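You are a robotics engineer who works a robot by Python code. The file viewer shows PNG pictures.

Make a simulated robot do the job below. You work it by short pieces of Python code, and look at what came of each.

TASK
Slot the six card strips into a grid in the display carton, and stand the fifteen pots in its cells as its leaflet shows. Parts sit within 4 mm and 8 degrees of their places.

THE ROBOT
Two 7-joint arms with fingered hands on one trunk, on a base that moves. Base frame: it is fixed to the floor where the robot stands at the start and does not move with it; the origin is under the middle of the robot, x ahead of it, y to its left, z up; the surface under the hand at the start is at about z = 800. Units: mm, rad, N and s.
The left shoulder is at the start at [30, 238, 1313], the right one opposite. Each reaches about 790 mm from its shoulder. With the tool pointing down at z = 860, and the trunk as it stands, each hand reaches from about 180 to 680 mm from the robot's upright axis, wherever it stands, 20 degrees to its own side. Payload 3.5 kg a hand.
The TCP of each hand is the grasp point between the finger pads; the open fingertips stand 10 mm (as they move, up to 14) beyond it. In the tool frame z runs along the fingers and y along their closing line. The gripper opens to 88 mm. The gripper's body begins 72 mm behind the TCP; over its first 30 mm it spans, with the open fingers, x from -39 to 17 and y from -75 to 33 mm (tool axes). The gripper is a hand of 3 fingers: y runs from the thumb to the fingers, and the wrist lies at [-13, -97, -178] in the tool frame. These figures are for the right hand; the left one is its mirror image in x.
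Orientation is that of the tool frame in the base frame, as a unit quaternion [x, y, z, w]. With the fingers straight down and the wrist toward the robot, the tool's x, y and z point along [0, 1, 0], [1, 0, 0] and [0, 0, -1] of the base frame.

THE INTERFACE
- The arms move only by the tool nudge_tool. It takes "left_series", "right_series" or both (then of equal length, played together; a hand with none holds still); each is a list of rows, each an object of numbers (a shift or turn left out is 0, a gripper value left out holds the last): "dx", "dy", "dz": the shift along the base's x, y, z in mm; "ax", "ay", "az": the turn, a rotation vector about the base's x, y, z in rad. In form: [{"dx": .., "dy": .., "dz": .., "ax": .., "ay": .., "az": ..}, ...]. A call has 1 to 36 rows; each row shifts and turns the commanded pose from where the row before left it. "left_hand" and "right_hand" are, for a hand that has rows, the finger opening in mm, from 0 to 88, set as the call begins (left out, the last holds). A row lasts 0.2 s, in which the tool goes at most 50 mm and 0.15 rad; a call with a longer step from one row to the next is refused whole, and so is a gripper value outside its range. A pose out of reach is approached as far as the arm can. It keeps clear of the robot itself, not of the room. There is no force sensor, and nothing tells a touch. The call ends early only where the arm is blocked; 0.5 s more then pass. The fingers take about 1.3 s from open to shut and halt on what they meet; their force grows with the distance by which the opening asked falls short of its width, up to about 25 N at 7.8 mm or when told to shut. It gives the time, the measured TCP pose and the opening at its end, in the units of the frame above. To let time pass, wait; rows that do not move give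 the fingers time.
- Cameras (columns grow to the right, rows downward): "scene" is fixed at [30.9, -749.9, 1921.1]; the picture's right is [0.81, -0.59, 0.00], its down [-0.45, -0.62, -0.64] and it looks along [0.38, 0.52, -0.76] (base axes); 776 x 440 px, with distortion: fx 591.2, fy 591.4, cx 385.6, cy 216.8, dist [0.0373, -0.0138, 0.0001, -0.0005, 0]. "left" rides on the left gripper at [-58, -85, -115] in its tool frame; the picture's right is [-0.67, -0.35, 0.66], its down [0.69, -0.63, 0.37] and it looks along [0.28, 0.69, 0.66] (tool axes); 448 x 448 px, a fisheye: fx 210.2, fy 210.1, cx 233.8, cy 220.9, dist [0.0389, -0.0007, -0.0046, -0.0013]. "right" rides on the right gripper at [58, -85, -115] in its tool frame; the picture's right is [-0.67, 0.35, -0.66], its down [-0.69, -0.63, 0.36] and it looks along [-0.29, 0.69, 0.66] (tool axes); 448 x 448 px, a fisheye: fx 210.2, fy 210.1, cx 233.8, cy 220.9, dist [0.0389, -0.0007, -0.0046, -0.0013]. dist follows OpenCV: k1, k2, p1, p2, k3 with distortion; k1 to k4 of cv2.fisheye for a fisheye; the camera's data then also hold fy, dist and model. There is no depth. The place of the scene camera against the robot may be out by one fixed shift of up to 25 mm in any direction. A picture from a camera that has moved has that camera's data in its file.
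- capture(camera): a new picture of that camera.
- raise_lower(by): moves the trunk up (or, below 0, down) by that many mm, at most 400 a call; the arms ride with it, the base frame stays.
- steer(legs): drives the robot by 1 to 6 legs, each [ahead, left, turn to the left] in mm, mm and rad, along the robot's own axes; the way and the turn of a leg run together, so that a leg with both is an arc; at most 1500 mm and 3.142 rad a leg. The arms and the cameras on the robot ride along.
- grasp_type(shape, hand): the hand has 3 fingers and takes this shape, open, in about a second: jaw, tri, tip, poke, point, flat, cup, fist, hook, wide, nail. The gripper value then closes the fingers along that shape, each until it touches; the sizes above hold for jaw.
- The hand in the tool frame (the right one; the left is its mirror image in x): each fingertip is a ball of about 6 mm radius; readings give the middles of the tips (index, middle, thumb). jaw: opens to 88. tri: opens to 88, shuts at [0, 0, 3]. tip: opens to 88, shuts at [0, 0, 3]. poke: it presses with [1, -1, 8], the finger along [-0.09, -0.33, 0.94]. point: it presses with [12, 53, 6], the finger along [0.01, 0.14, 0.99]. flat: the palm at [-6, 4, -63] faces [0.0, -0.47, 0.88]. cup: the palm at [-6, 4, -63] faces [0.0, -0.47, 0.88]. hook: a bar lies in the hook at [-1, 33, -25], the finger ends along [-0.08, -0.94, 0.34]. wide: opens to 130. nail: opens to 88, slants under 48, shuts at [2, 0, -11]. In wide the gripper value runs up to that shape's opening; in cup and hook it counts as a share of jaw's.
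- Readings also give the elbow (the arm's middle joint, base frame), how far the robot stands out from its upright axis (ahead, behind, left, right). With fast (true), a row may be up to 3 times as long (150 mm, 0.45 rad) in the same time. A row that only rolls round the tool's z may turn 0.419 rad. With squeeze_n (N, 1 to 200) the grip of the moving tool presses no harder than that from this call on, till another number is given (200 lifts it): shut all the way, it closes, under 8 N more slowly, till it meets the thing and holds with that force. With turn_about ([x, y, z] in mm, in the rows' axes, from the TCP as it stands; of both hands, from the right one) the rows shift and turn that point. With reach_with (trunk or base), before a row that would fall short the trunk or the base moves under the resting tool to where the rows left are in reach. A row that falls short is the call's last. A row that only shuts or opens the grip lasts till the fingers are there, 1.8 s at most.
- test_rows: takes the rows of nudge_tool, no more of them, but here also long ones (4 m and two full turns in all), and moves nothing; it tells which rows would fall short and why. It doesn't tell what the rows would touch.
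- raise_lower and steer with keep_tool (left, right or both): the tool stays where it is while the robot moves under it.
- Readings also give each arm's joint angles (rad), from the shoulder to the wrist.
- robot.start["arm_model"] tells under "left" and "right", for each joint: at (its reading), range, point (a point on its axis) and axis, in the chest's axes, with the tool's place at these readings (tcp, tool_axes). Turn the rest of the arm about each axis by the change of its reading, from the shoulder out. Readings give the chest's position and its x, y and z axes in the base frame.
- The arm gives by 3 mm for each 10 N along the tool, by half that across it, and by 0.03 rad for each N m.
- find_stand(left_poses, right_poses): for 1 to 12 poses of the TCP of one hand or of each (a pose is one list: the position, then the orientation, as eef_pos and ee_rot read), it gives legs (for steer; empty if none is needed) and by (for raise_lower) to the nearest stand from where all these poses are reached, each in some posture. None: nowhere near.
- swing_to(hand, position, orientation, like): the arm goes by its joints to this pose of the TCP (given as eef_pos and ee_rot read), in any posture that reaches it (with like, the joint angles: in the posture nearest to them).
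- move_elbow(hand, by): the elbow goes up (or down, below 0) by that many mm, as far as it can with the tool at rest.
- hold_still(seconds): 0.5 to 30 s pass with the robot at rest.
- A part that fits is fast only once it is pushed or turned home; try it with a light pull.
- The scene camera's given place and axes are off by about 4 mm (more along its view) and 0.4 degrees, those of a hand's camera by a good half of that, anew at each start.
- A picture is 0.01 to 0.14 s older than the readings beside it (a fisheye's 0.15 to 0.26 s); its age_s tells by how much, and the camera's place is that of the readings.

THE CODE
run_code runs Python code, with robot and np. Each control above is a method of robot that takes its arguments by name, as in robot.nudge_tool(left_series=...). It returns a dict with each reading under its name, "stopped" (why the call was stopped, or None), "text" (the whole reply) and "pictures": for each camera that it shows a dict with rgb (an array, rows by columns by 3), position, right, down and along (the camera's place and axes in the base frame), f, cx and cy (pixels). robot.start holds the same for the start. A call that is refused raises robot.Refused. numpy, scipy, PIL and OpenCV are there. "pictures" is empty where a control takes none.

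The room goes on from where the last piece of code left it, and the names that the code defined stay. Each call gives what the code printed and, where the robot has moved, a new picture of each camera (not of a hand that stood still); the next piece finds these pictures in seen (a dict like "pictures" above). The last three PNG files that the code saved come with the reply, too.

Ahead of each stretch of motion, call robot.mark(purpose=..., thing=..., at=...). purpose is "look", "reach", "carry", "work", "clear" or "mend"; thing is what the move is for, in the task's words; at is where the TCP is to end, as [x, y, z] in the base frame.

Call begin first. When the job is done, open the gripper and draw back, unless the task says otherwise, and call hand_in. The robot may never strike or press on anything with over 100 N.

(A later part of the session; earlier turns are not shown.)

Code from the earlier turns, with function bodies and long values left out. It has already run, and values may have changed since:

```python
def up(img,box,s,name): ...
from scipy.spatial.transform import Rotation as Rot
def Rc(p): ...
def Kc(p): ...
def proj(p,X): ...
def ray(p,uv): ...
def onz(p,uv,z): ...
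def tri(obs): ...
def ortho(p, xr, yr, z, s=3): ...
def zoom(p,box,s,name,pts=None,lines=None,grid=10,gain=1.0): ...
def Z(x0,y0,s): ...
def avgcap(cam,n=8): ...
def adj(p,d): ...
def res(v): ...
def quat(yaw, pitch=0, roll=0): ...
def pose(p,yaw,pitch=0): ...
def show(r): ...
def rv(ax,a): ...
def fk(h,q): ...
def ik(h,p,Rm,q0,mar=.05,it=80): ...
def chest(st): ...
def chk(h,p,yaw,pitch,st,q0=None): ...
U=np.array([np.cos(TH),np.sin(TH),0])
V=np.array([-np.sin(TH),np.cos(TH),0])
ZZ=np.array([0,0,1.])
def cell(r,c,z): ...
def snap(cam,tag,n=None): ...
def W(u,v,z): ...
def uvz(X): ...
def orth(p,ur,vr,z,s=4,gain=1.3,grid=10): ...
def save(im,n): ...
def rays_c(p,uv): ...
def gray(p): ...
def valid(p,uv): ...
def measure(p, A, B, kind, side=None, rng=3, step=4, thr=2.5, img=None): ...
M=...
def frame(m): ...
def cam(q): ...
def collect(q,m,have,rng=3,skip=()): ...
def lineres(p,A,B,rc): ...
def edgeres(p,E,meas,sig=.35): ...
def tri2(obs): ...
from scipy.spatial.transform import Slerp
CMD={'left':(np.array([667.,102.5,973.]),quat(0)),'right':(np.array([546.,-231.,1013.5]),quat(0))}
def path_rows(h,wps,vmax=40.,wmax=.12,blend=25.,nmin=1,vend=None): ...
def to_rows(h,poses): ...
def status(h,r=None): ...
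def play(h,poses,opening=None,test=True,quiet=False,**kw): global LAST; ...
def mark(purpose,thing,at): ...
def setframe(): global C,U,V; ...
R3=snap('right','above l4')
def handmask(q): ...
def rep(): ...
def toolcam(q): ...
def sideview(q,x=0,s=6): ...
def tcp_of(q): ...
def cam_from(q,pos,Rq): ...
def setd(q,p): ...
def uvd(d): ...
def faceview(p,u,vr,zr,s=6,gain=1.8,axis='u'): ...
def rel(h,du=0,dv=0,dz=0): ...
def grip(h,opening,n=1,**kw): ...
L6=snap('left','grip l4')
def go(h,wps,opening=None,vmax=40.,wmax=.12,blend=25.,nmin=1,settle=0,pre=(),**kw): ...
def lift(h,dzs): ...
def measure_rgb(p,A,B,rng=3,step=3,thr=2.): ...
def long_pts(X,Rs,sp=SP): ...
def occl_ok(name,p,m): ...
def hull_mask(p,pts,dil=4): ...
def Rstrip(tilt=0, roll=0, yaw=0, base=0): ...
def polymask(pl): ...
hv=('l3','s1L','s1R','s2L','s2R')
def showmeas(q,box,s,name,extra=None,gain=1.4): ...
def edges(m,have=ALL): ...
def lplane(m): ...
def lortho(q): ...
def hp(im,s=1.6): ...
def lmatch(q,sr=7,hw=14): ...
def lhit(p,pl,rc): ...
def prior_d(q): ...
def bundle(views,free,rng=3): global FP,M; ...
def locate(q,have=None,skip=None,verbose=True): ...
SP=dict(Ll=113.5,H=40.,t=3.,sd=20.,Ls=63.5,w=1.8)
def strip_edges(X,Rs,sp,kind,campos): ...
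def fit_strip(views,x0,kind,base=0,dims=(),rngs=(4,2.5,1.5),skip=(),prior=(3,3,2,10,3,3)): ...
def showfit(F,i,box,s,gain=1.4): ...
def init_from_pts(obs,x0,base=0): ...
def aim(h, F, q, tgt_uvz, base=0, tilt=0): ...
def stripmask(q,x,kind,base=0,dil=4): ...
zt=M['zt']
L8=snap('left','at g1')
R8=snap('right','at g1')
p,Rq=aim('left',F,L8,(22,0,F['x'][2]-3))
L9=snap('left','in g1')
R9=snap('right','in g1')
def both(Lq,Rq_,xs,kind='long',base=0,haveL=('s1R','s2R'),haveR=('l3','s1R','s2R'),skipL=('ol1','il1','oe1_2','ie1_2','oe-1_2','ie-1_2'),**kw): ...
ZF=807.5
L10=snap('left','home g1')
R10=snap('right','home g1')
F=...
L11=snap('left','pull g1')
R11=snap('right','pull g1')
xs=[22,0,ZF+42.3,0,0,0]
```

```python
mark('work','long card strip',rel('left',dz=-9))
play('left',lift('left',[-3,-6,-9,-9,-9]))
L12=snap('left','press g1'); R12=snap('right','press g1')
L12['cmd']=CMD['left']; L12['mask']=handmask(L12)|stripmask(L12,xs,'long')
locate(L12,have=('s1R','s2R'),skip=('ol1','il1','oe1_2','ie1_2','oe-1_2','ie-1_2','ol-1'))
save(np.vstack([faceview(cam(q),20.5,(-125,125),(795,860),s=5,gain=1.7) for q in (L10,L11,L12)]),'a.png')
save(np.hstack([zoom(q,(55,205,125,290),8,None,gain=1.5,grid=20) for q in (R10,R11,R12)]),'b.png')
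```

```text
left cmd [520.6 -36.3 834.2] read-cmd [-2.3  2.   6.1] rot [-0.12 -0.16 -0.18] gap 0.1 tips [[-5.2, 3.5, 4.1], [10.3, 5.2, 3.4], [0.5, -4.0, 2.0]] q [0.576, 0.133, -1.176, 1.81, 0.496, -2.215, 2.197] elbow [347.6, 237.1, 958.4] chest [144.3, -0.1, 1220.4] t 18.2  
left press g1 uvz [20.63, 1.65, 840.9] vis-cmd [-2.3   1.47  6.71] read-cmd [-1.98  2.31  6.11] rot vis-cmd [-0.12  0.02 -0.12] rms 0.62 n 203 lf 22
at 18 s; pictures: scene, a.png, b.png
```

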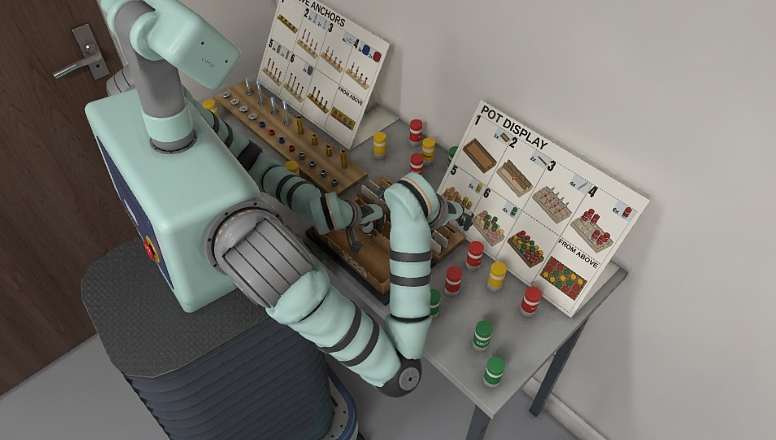

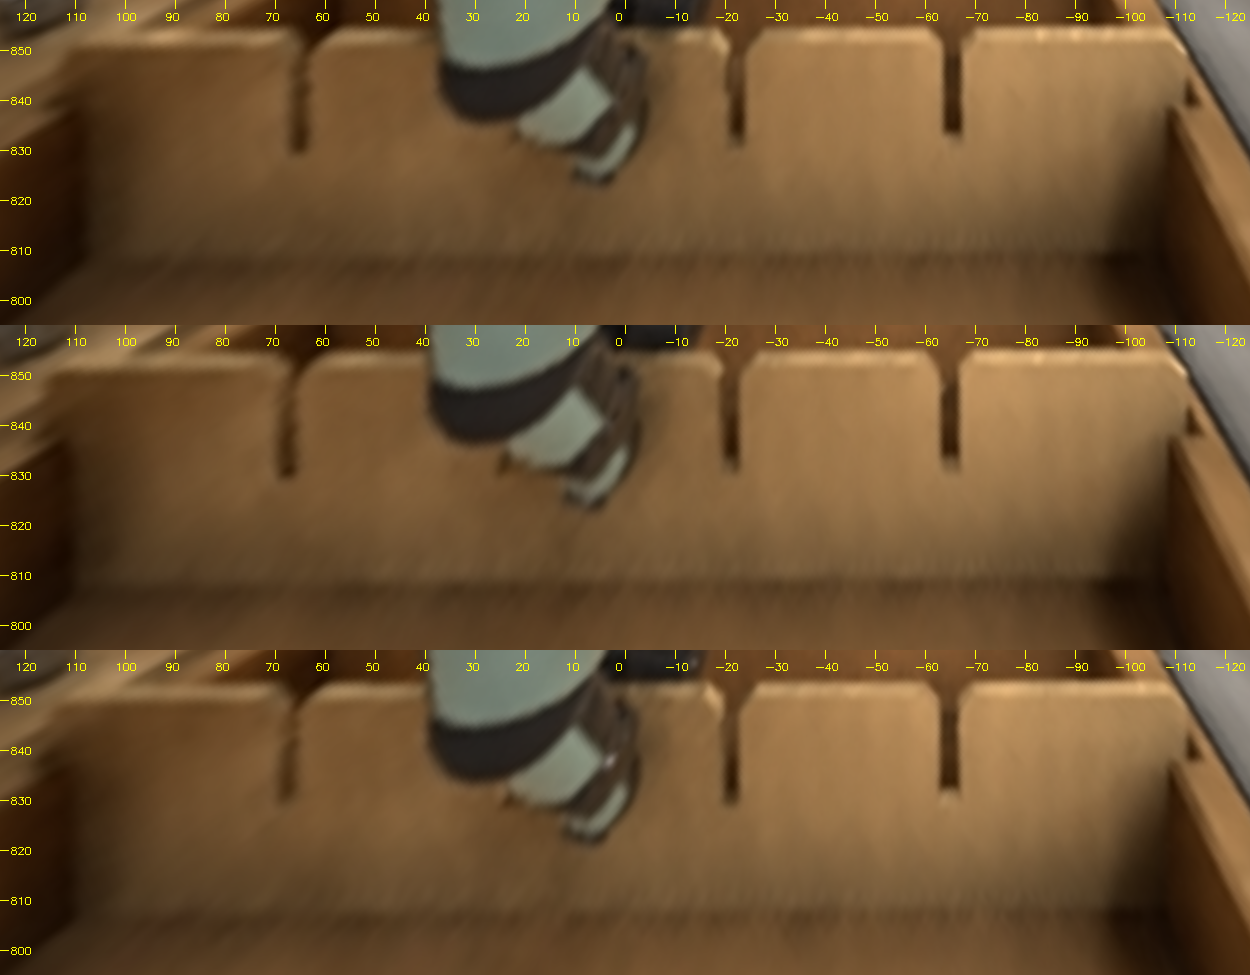

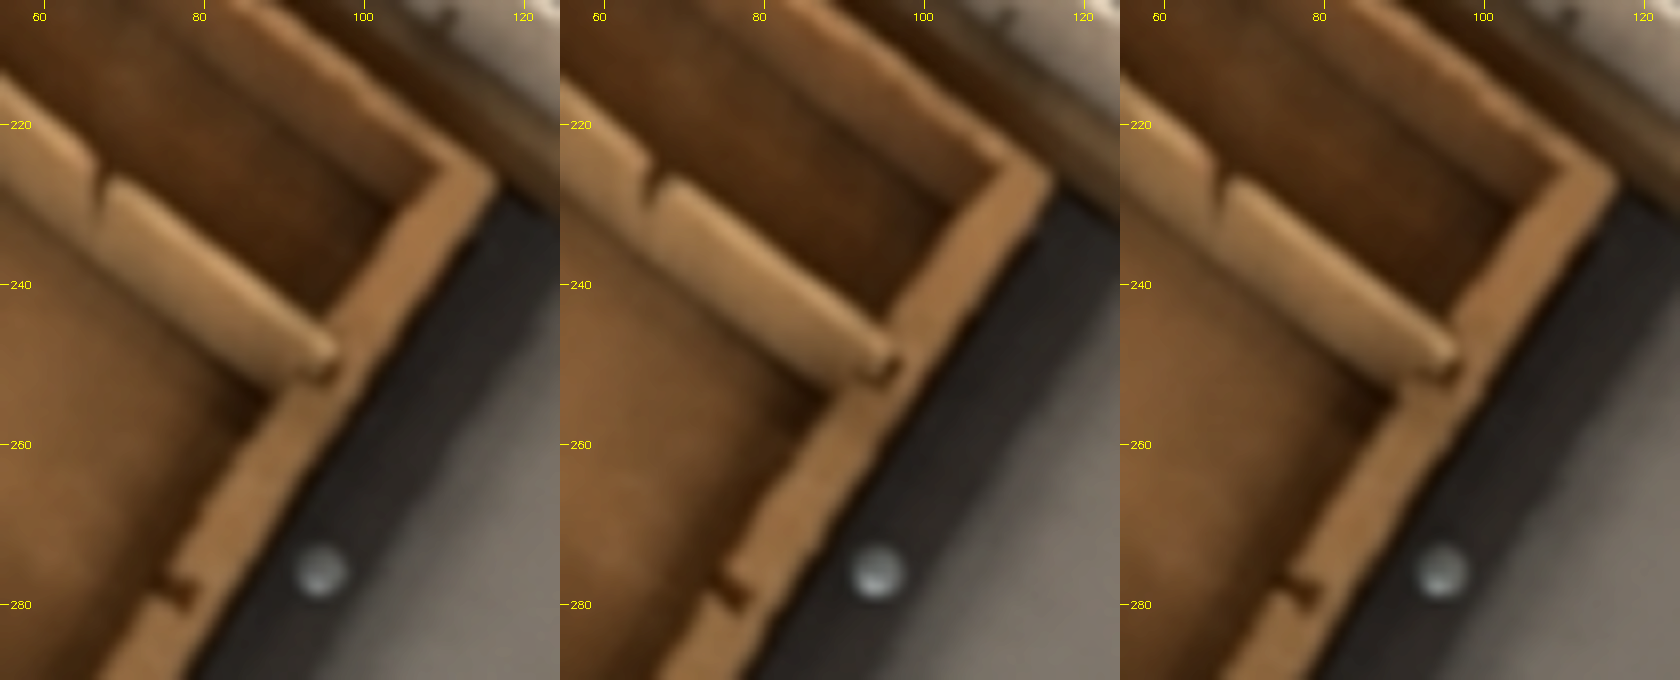

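```python
locate(L6,have=hv)
offR=L6['vis'][0]-L6['cmd'][0]; RG=CMD['left'][1]
print(np.degrees(uvd((RG*quat(M['th']).inv()).as_rotvec())))
mark('clear','long card strip',rel('left',dz=40))
tgt=W(M['u3']-.2,0,861)-offR
pre=lift('left',[6,6,12,26])
old=CMD['left']; CMD['left']=pre[-1]; ps=path_rows('left',[(rel('left',10,0,20),),(tgt+ZZ*20-U*10,),(tgt,)],vmax=35,blend=10); CMD['left']=old
mark('reach','long card strip',tgt)
play('left',pre+ps+[ps[-1]]*2,opening=10)
L13=snap('left','at l3'); locate(L13,have=hv,skip=())
showmeas(L13,(140,90,448,448),3,'a.png');
```

```text
left grip l4 uvz [173.4, 0.82, 838.81] vis-cmd [0.32 1.29 0.97] read-cmd [0.45 2.46 0.26] rot vis-cmd [ 0.15  0.26 -0.08] rms 0.49 n 308 lf 10
[ 0.55652923 -8.18053126  1.36461161]
left cmd [643.7 -20.7 860. ] read-cmd [-1.1  1.1  2.3] rot [0.09 0.1  0.  ] gap 10.1 tips [[-4.7, 9.5, 2.8], [9.7, 10.9, 3.1], [-0.1, -11.1, 2.1]] q [0.836, 0.199, -1.051, 1.552, 0.593, -1.904, 1.995] elbow [416.6, 243.1, 1012.2] chest [146.9, -0.8, 1219.6] t 20.8  
left at l3 uvz [145.81, -0.3, 863.14] vis-cmd [-1.21  0.98  3.11] read-cmd [-0.94  1.23  2.27] rot vis-cmd [0.29 0.63 0.16] rms 0.75 n 317 lf 17
at 21 s; pictures: scene, left, a.png
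```

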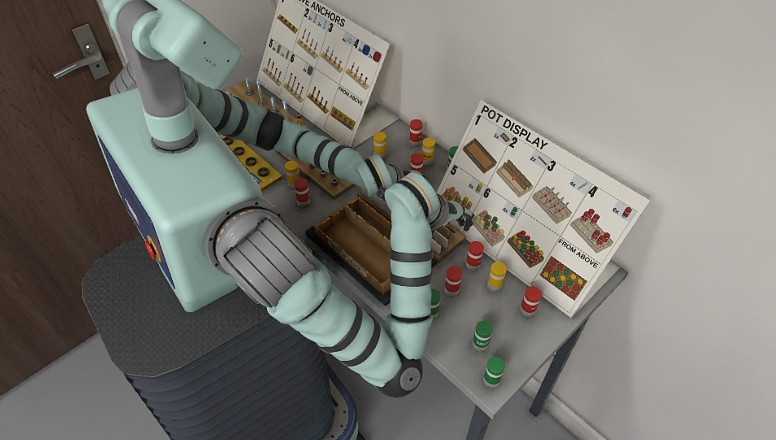

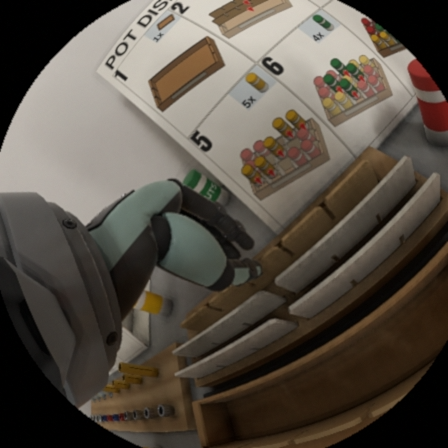

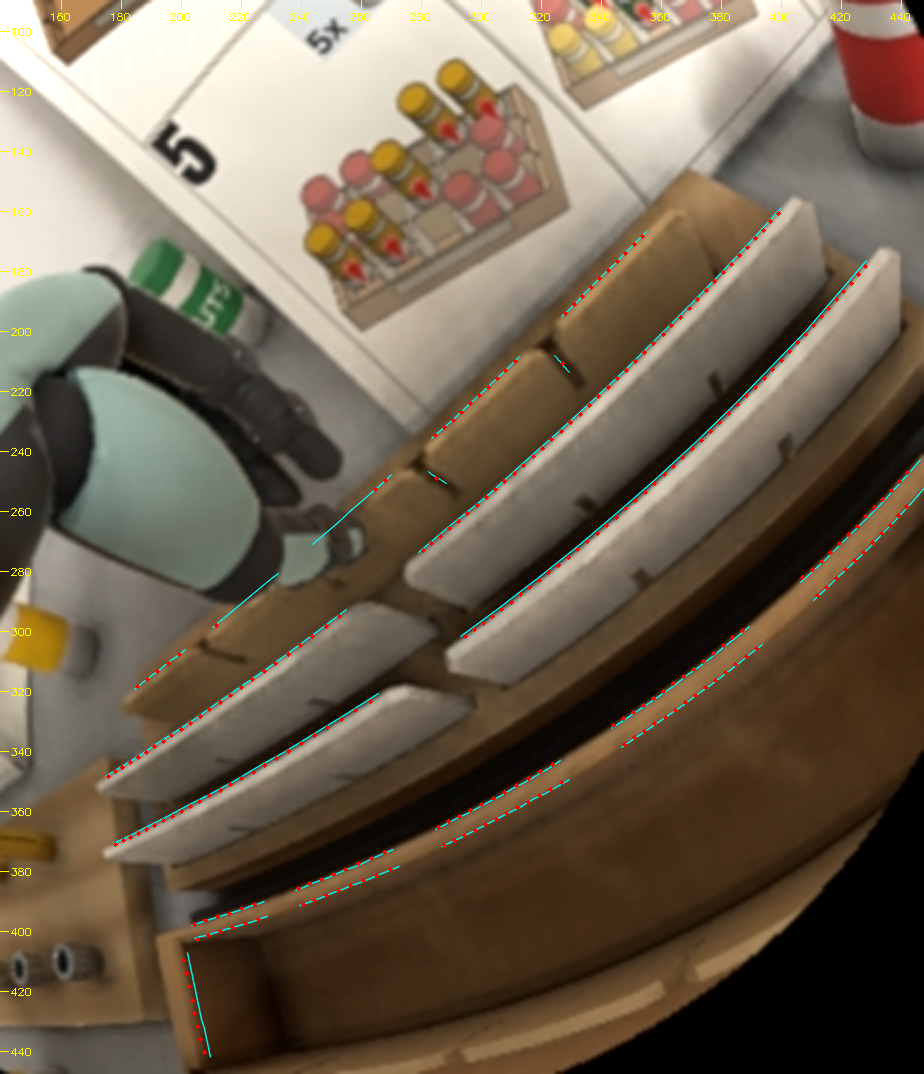

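```python
tgt=rel('left',1.2,0,-22.7); mark('reach','long card strip',tgt)
go('left',[(rel('left',1.2,0,-5),),(tgt,)],vmax=10,blend=2)
grip('left',0)
tgt=W(-22,0,0); tgt=tgt-U*(1.35-2.1)+V*(.9-.8); tgt[2]=zt+SP['H']+7-8.7-.5; mark('carry','long card strip',tgt)
go('left',[(rel('left',0,0,62),),(tgt+U*15+ZZ*22,),(tgt,)],pre=lift('left',[4,12,26]),vmax=30,blend=10,settle=3)
L14=snap('left','over g2'); R14=snap('right','over g2')
xs=[-22,0,zt+SP['H']+7,0,0,0]
R8['smask']=polymask([(0,100),(50,108),(50,180),(25,210),(0,215)])
F=both(L14,R14,xs,rngs=(4,2.5,1.5),skipL=('ol1','il1','oe1_2','ie1_2','oe-1_2','ie-1_2','ol-1','g11','g-11'))
save(showfit(F,0,(140,110,448,410),4),'a.png'); save(showfit(F,1,(0,180,135,330),8),'b.png')
```

```text
left cmd [644.9 -20.5 837.3] read-cmd [0.5 1.2 0.8] rot [0.25 0.11 0.01] gap 10.1 tips [[-4.7, 9.5, 2.8], [9.7, 10.9, 3.1], [-0.1, -11.1, 2.1]] q [0.831, 0.192, -1.089, 1.484, 0.543, -1.815, 1.991] elbow [416.5, 239.3, 1008.3] chest [147.1, -0.8, 1219.6] t 21.8  
left cmd [644.9 -20.5 837.3] read-cmd [0.3 1.2 1. ] rot [0.09 0.1  0.  ] gap 0.0 tips [[-4.3, 5.3, 3.1], [8.4, 5.5, 2.9], [-0.5, -6.7, 2.9]] q [0.831, 0.192, -1.087, 1.484, 0.543, -1.815, 1.991] elbow [416.5, 239.3, 1008.3] chest [146.9, -0.8, 1219.6] t 22.7  
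left cmd [476.8 -42.5 877.9] read-cmd [-0.6  2.4  1.5] rot [0.09 0.1  0.  ] gap 0.0 tips [[-4.3, 5.3, 3.1], [6.4, 6.3, 3.1], [0.7, -4.0, 1.8]] q [0.464, 0.049, -1.162, 1.969, 0.538, -2.494, 2.246] elbow [313.2, 217.0, 942.7] chest [147.1, -0.8, 1220.2] t 25.9  
left over g2 uvz [-22.25, 0.98, 878.31] vis-cmd [-1.    0.88  0.45] read-cmd [-0.3   2.44  1.54] rot vis-cmd [ 0.01 -0.01  0.14] rms 0.63 n 144 lf 25
strip u,v,z,tilt,roll,yaw [-19.81, 2.59, 886.18, 3.96, -0.15, 0.05] sd [0.18, 0.12, 0.19, 0.25, 0.14, 0.1] rms 0.91
  bottom ends [[-22.8, 115.6, 843.7], [-22.6, -110.6, 844.3]]
at 26 s; pictures: scene, left, a.png, b.png
```

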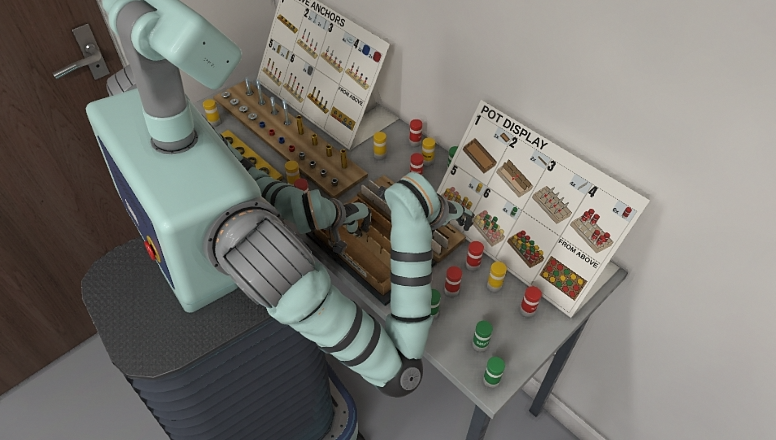

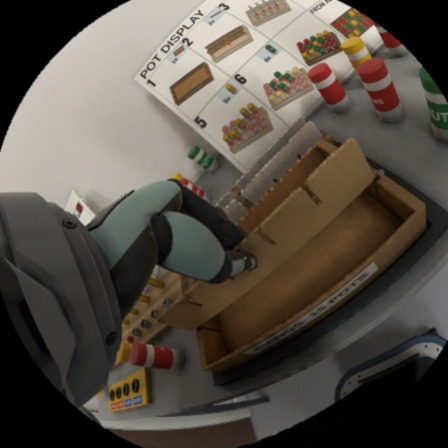

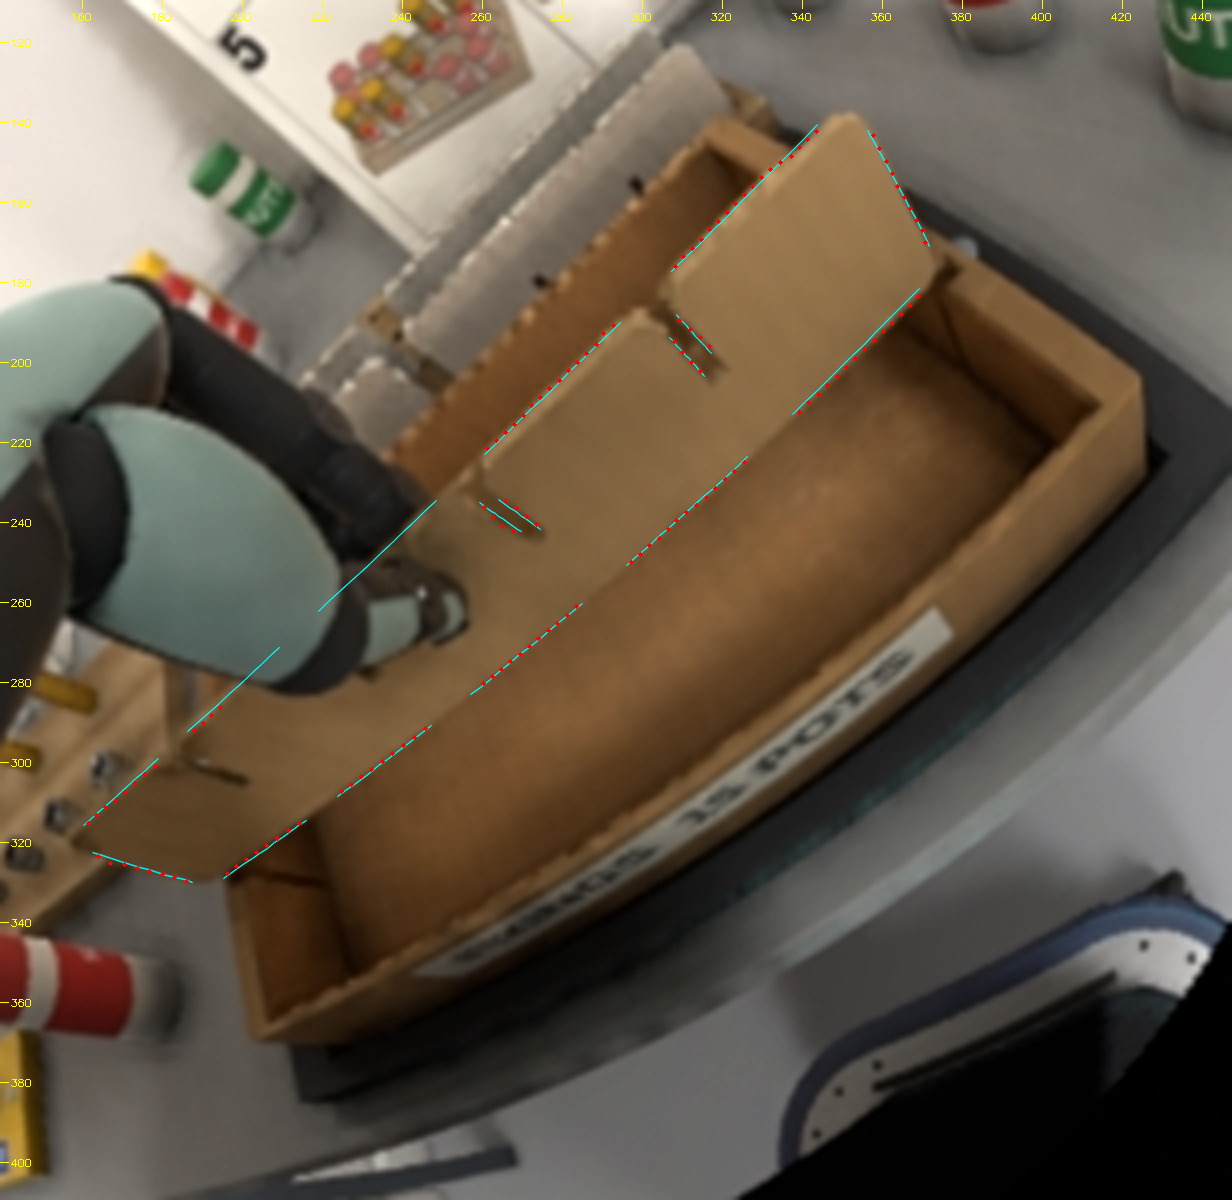

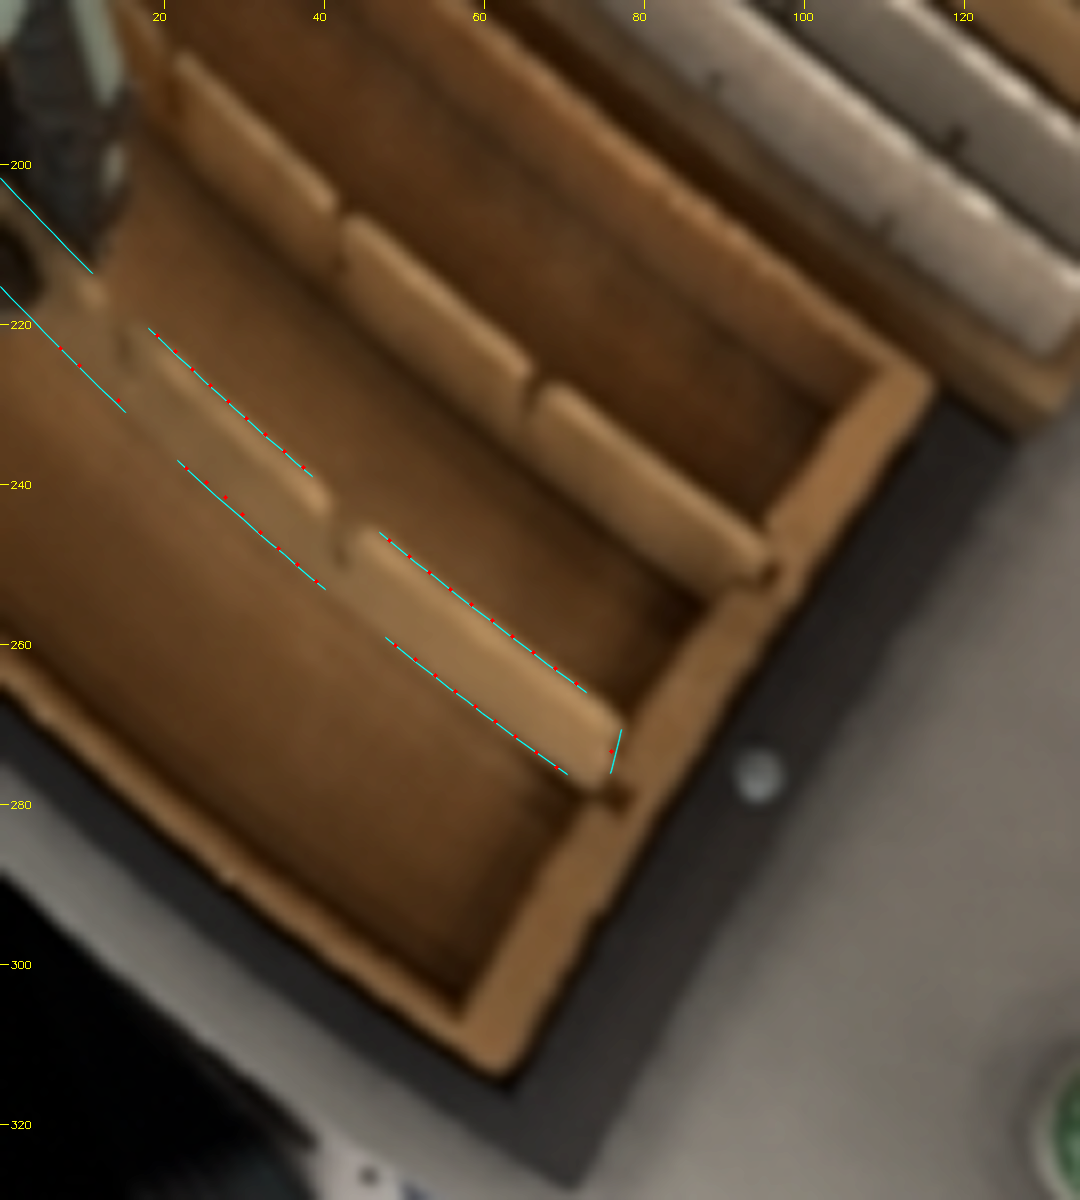

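```python
p,Rq=aim('left',F,L14,(-21.8,.5,zt+SP['H']+2),tilt=.5); mark('work','long card strip',p-ZZ*33)
p0,R0q=CMD['left']; half=((p0+p)/2,Slerp([0,1],Rot.concatenate([R0q,Rq]))(.5))
play('left',[half,(p,Rq)]+[(p-ZZ*d,Rq) for d in(1,4,8,12,12,12)])
L15=snap('left','in g2'); R15=snap('right','in g2')
xs=[-22,0.5,zt+SP['H']+2-12,0,0,0]
F=both(L15,R15,xs,rngs=(2.5,2,1.5),skipL=('ol1','il1','oe1_2','ie1_2','oe-1_2','ie-1_2','ol-1','g11','g-11'))
save(showfit(F,0,(140,110,448,410),4),'a.png')
```

```text
left cmd [475.6 -44.7 861.6] read-cmd [-1.3  2.1  9.7] rot [-0.06 -0.04 -0.11] gap 0.3 tips [[-4.3, 5.3, 3.1], [7.5, 6.1, 1.9], [0.2, -3.0, 1.4]] q [0.478, 0.063, -1.229, 1.936, 0.463, -2.452, 2.281] elbow [316.0, 219.7, 946.9] chest [145.9, -1.4, 1220.9] t 27.6  
left in g2 uvz [-25.09, -0.3, 870.63] vis-cmd [-2.33  1.66  9.03] read-cmd [-1.02  2.29  9.7 ] rot vis-cmd [-0.07 -0.22  0.09] rms 0.54 n 148 lf 26
strip u,v,z,tilt,roll,yaw [-21.76, 0.93, 868.09, -0.5, -2.73, -1.75] sd [0.22, 0.17, 0.48, 0.39, 0.3, 0.13] rms 1.12
  bottom ends [[-17.9, 111.8, 820.5], [-24.9, -114.0, 831.2]]
at 28 s; pictures: scene, left, a.png
```

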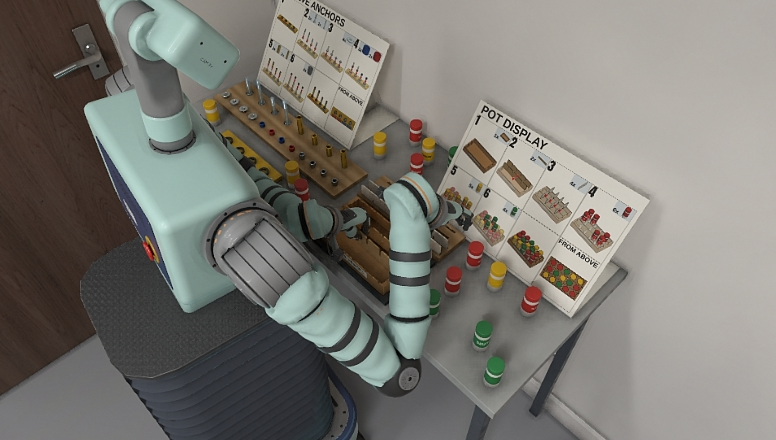

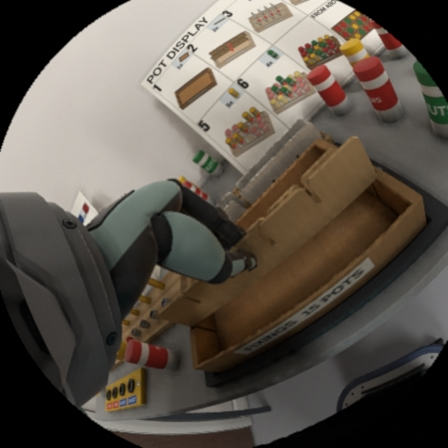

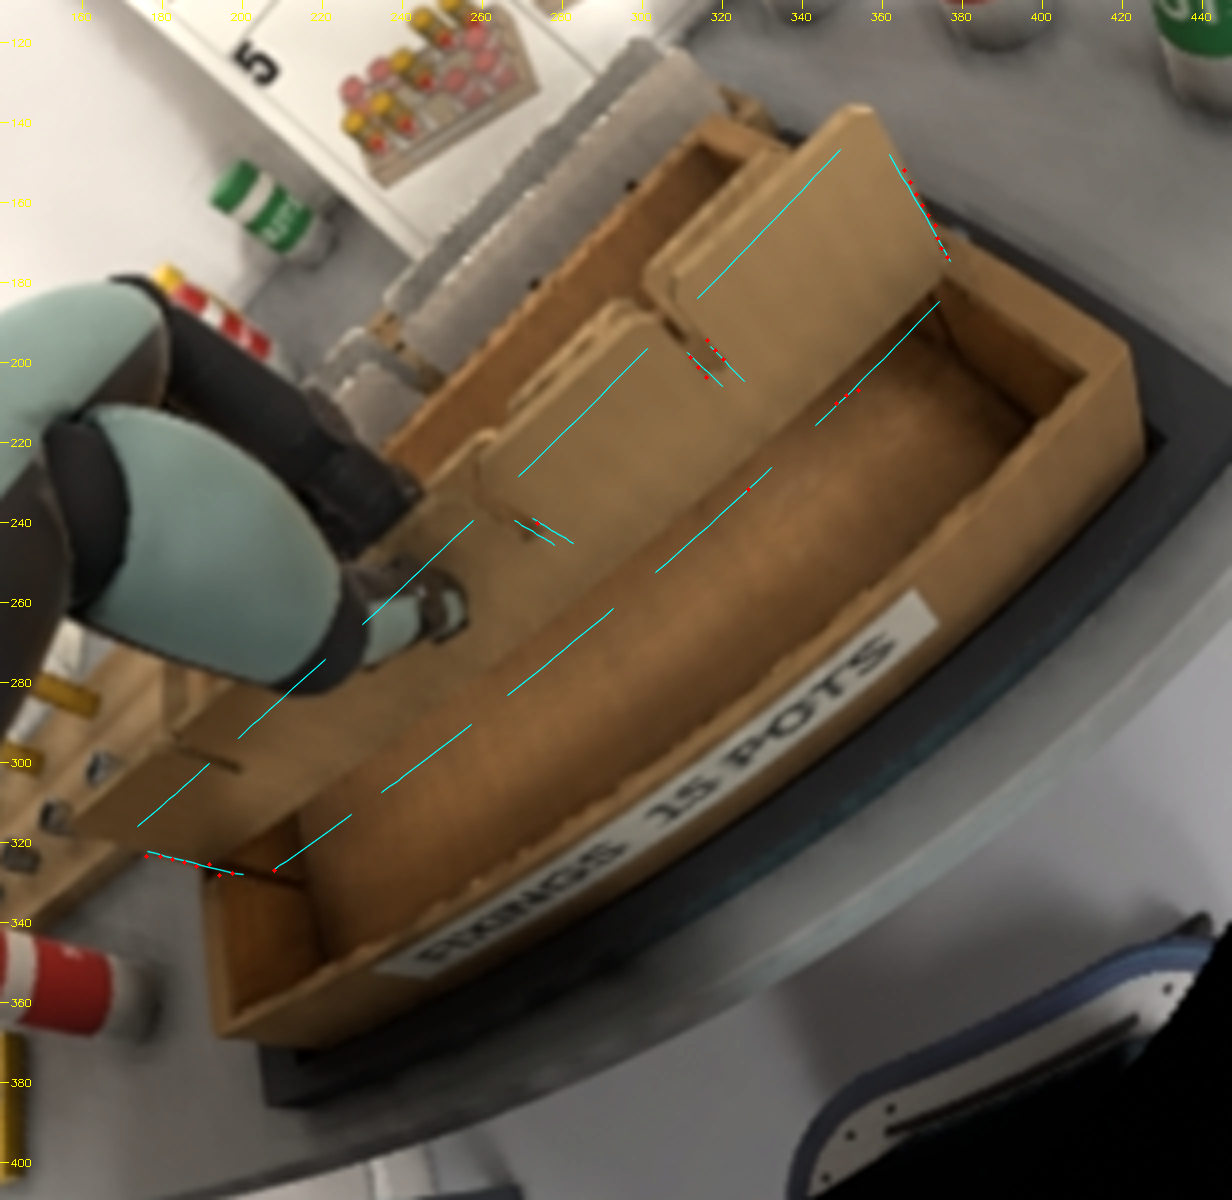

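```python
xs=[-22.5,1,879,1.5,0,0]
F=both(L15,R15,xs,rngs=(3,2,1.5),skipL=('ol1','il1','oe1_2','ie1_2','oe-1_2','ie-1_2','ol-1','g11','g-11'))
save(showfit(F,0,(140,110,448,410),4),'a.png')
save(np.hstack([zoom(q,(50,245,105,300),12,None,gain=1.6,grid=10) for q in (R3,R15)]),'b.png')
save(np.hstack([zoom(L15,(345,145,405,205),12,None,gain=1.6,grid=10),zoom(L15,(165,300,225,360),12,None,gain=2,grid=10)]),'c.png')
```

```text
left in g2 uvz [-25.14, -0.28, 870.69] vis-cmd [-2.38  1.68  9.09] read-cmd [-1.02  2.29  9.7 ] rot vis-cmd [-0.07 -0.21  0.09] rms 0.62 n 149 lf 26
strip u,v,z,tilt,roll,yaw [-22.58, 0.57, 879.6, -0.7, -0.35, -2.05] sd [0.19, 0.13, 0.19, 0.24, 0.14, 0.11] rms 0.86
  bottom ends [[-18.0, 113.3, 836.7], [-26.1, -112.7, 837.9]]
at 28 s; pictures: a.png, b.png, c.png
```

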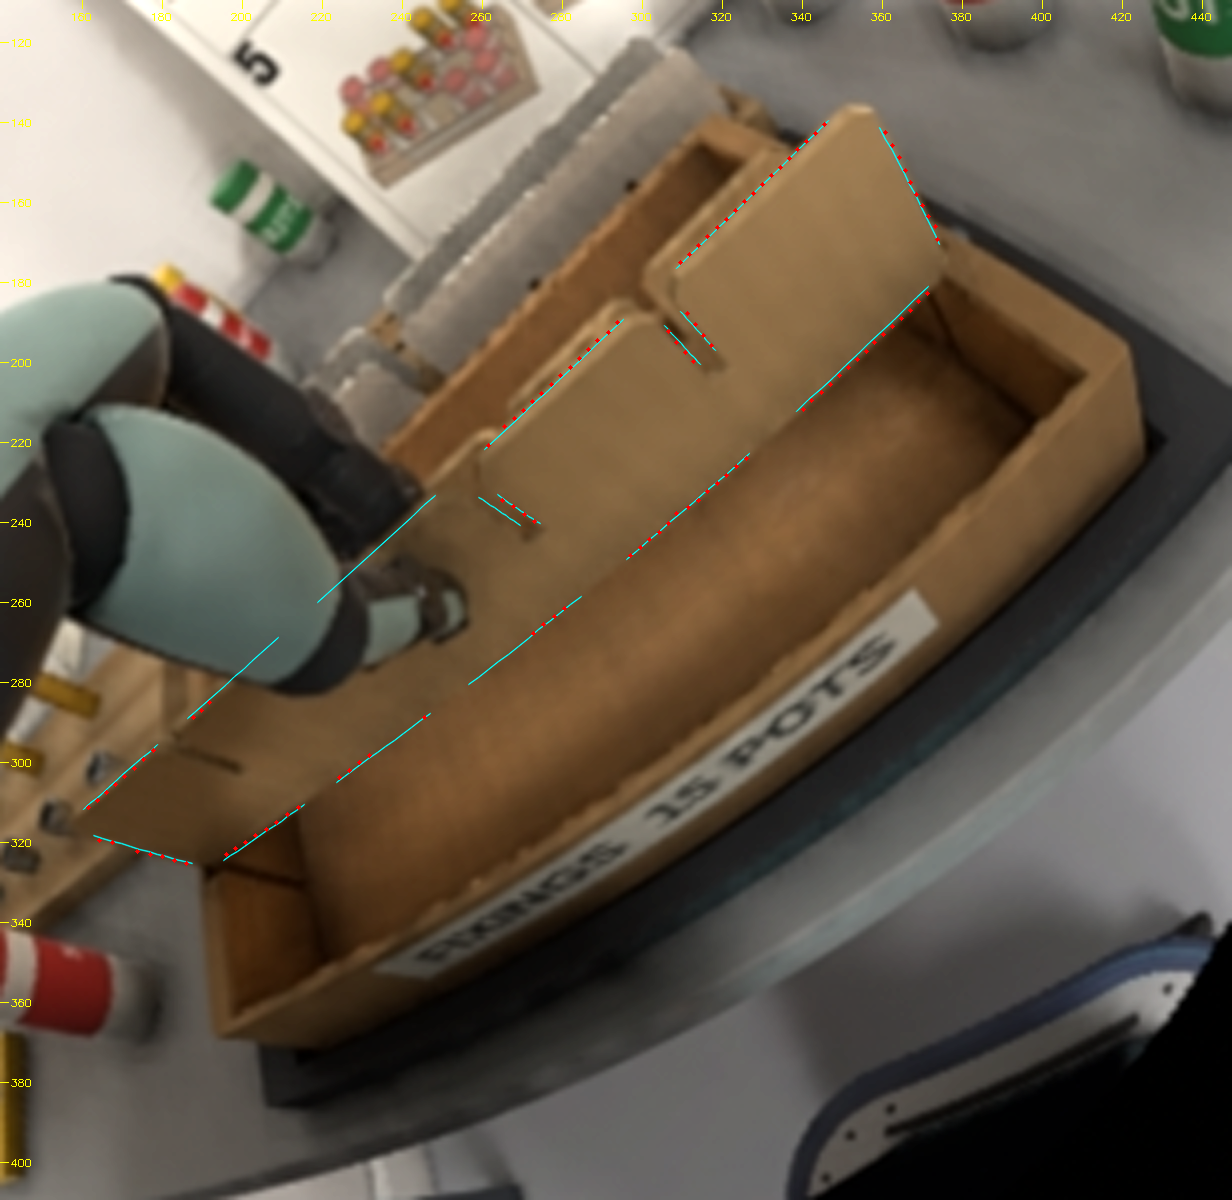

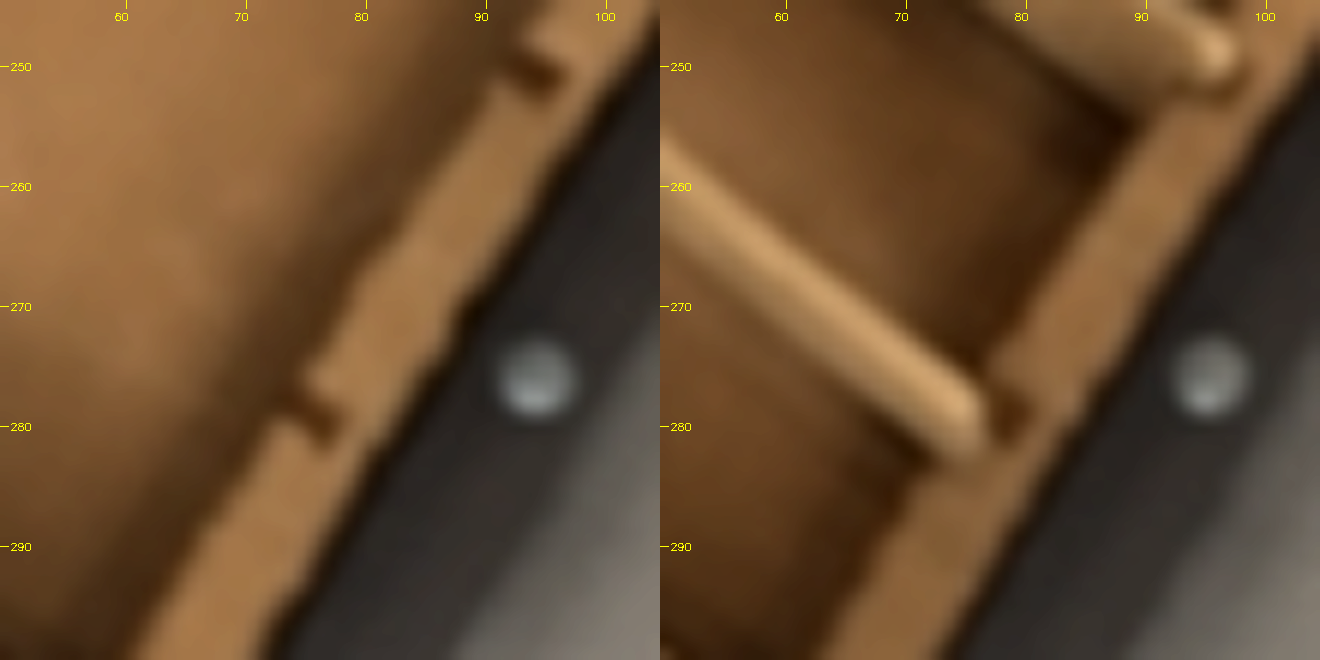

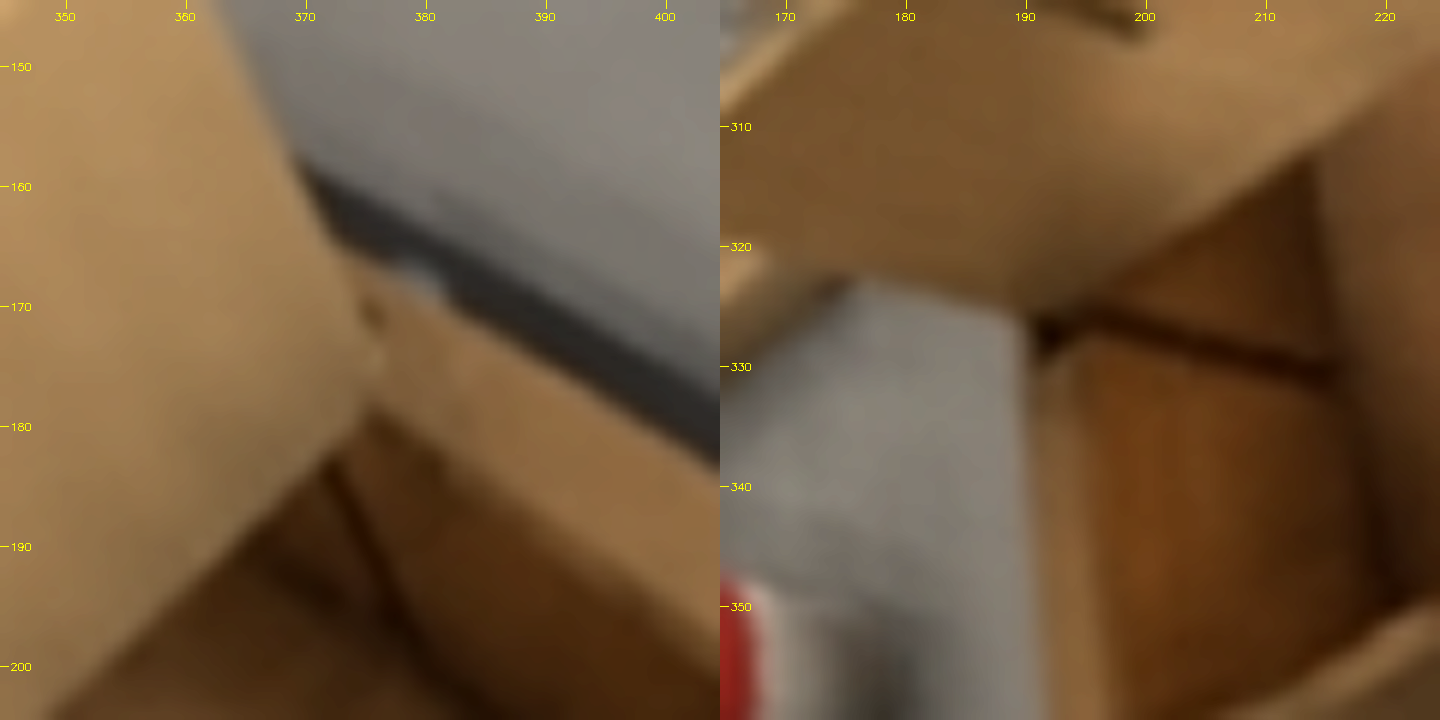

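```python
Rq=Rot.from_euler('z',2.0,degrees=True)*CMD['left'][1]
p=rel('left',.5,0,12.2); mark('mend','long card strip',p)
play('left',[(rel('left',0,0,7),CMD['left'][1]),(p,CMD['left'][1]),(p,Rq),(p,Rq),(p,Rq),(p,Rq)])
L16=snap('left','at g2'); R16=snap('right','at g2')
xs=[-22,.5,883,0,0,0]
SK=('ol1','il1','oe1_2','ie1_2','oe-1_2','ie-1_2','ol-1','g11','g-11')
F=both(L16,R16,xs,rngs=(3,2,1.5),skipL=SK)
save(showfit(F,0,(140,110,448,410),4),'a.png')
save(showfit(F,1,(0,200,110,310),9),'b.png')
save(np.hstack([zoom(L16,(345,145,405,205),12,None,gain=1.6,grid=10),zoom(L16,(165,300,225,360),12,None,gain=2,grid=10)]),'c.png')
```

```text
left cmd [476.1 -44.7 873.8] read-cmd [-0.3  2.   0.4] rot [ 0.1   0.36 -0.04] gap 0.0 tips [[-4.3, 5.3, 3.1], [7.5, 6.9, 3.6], [0.2, -3.0, 1.4]] q [0.45, 0.033, -1.201, 1.929, 0.45, -2.485, 2.279] elbow [307.9, 215.3, 940.9] chest [147.2, -0.9, 1220.0] t 28.9  
left at g2 uvz [-24.06, -0.66, 873.43] vis-cmd [-1.8   1.31 -0.37] read-cmd [-0.04  1.98  0.4 ] rot vis-cmd [0.14 0.44 0.04] rms 0.64 n 151 lf 26
strip u,v,z,tilt,roll,yaw [-23.33, -1.83, 886.01, 0.02, 0.76, 0.39] sd [0.34, 0.17, 0.28, 0.42, 0.19, 0.19] rms 1.31
  bottom ends [[-24.1, 111.8, 845.2], [-22.6, -114.4, 842.2]]
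at 29 s; pictures: scene, a.png, b.png, c.png
```

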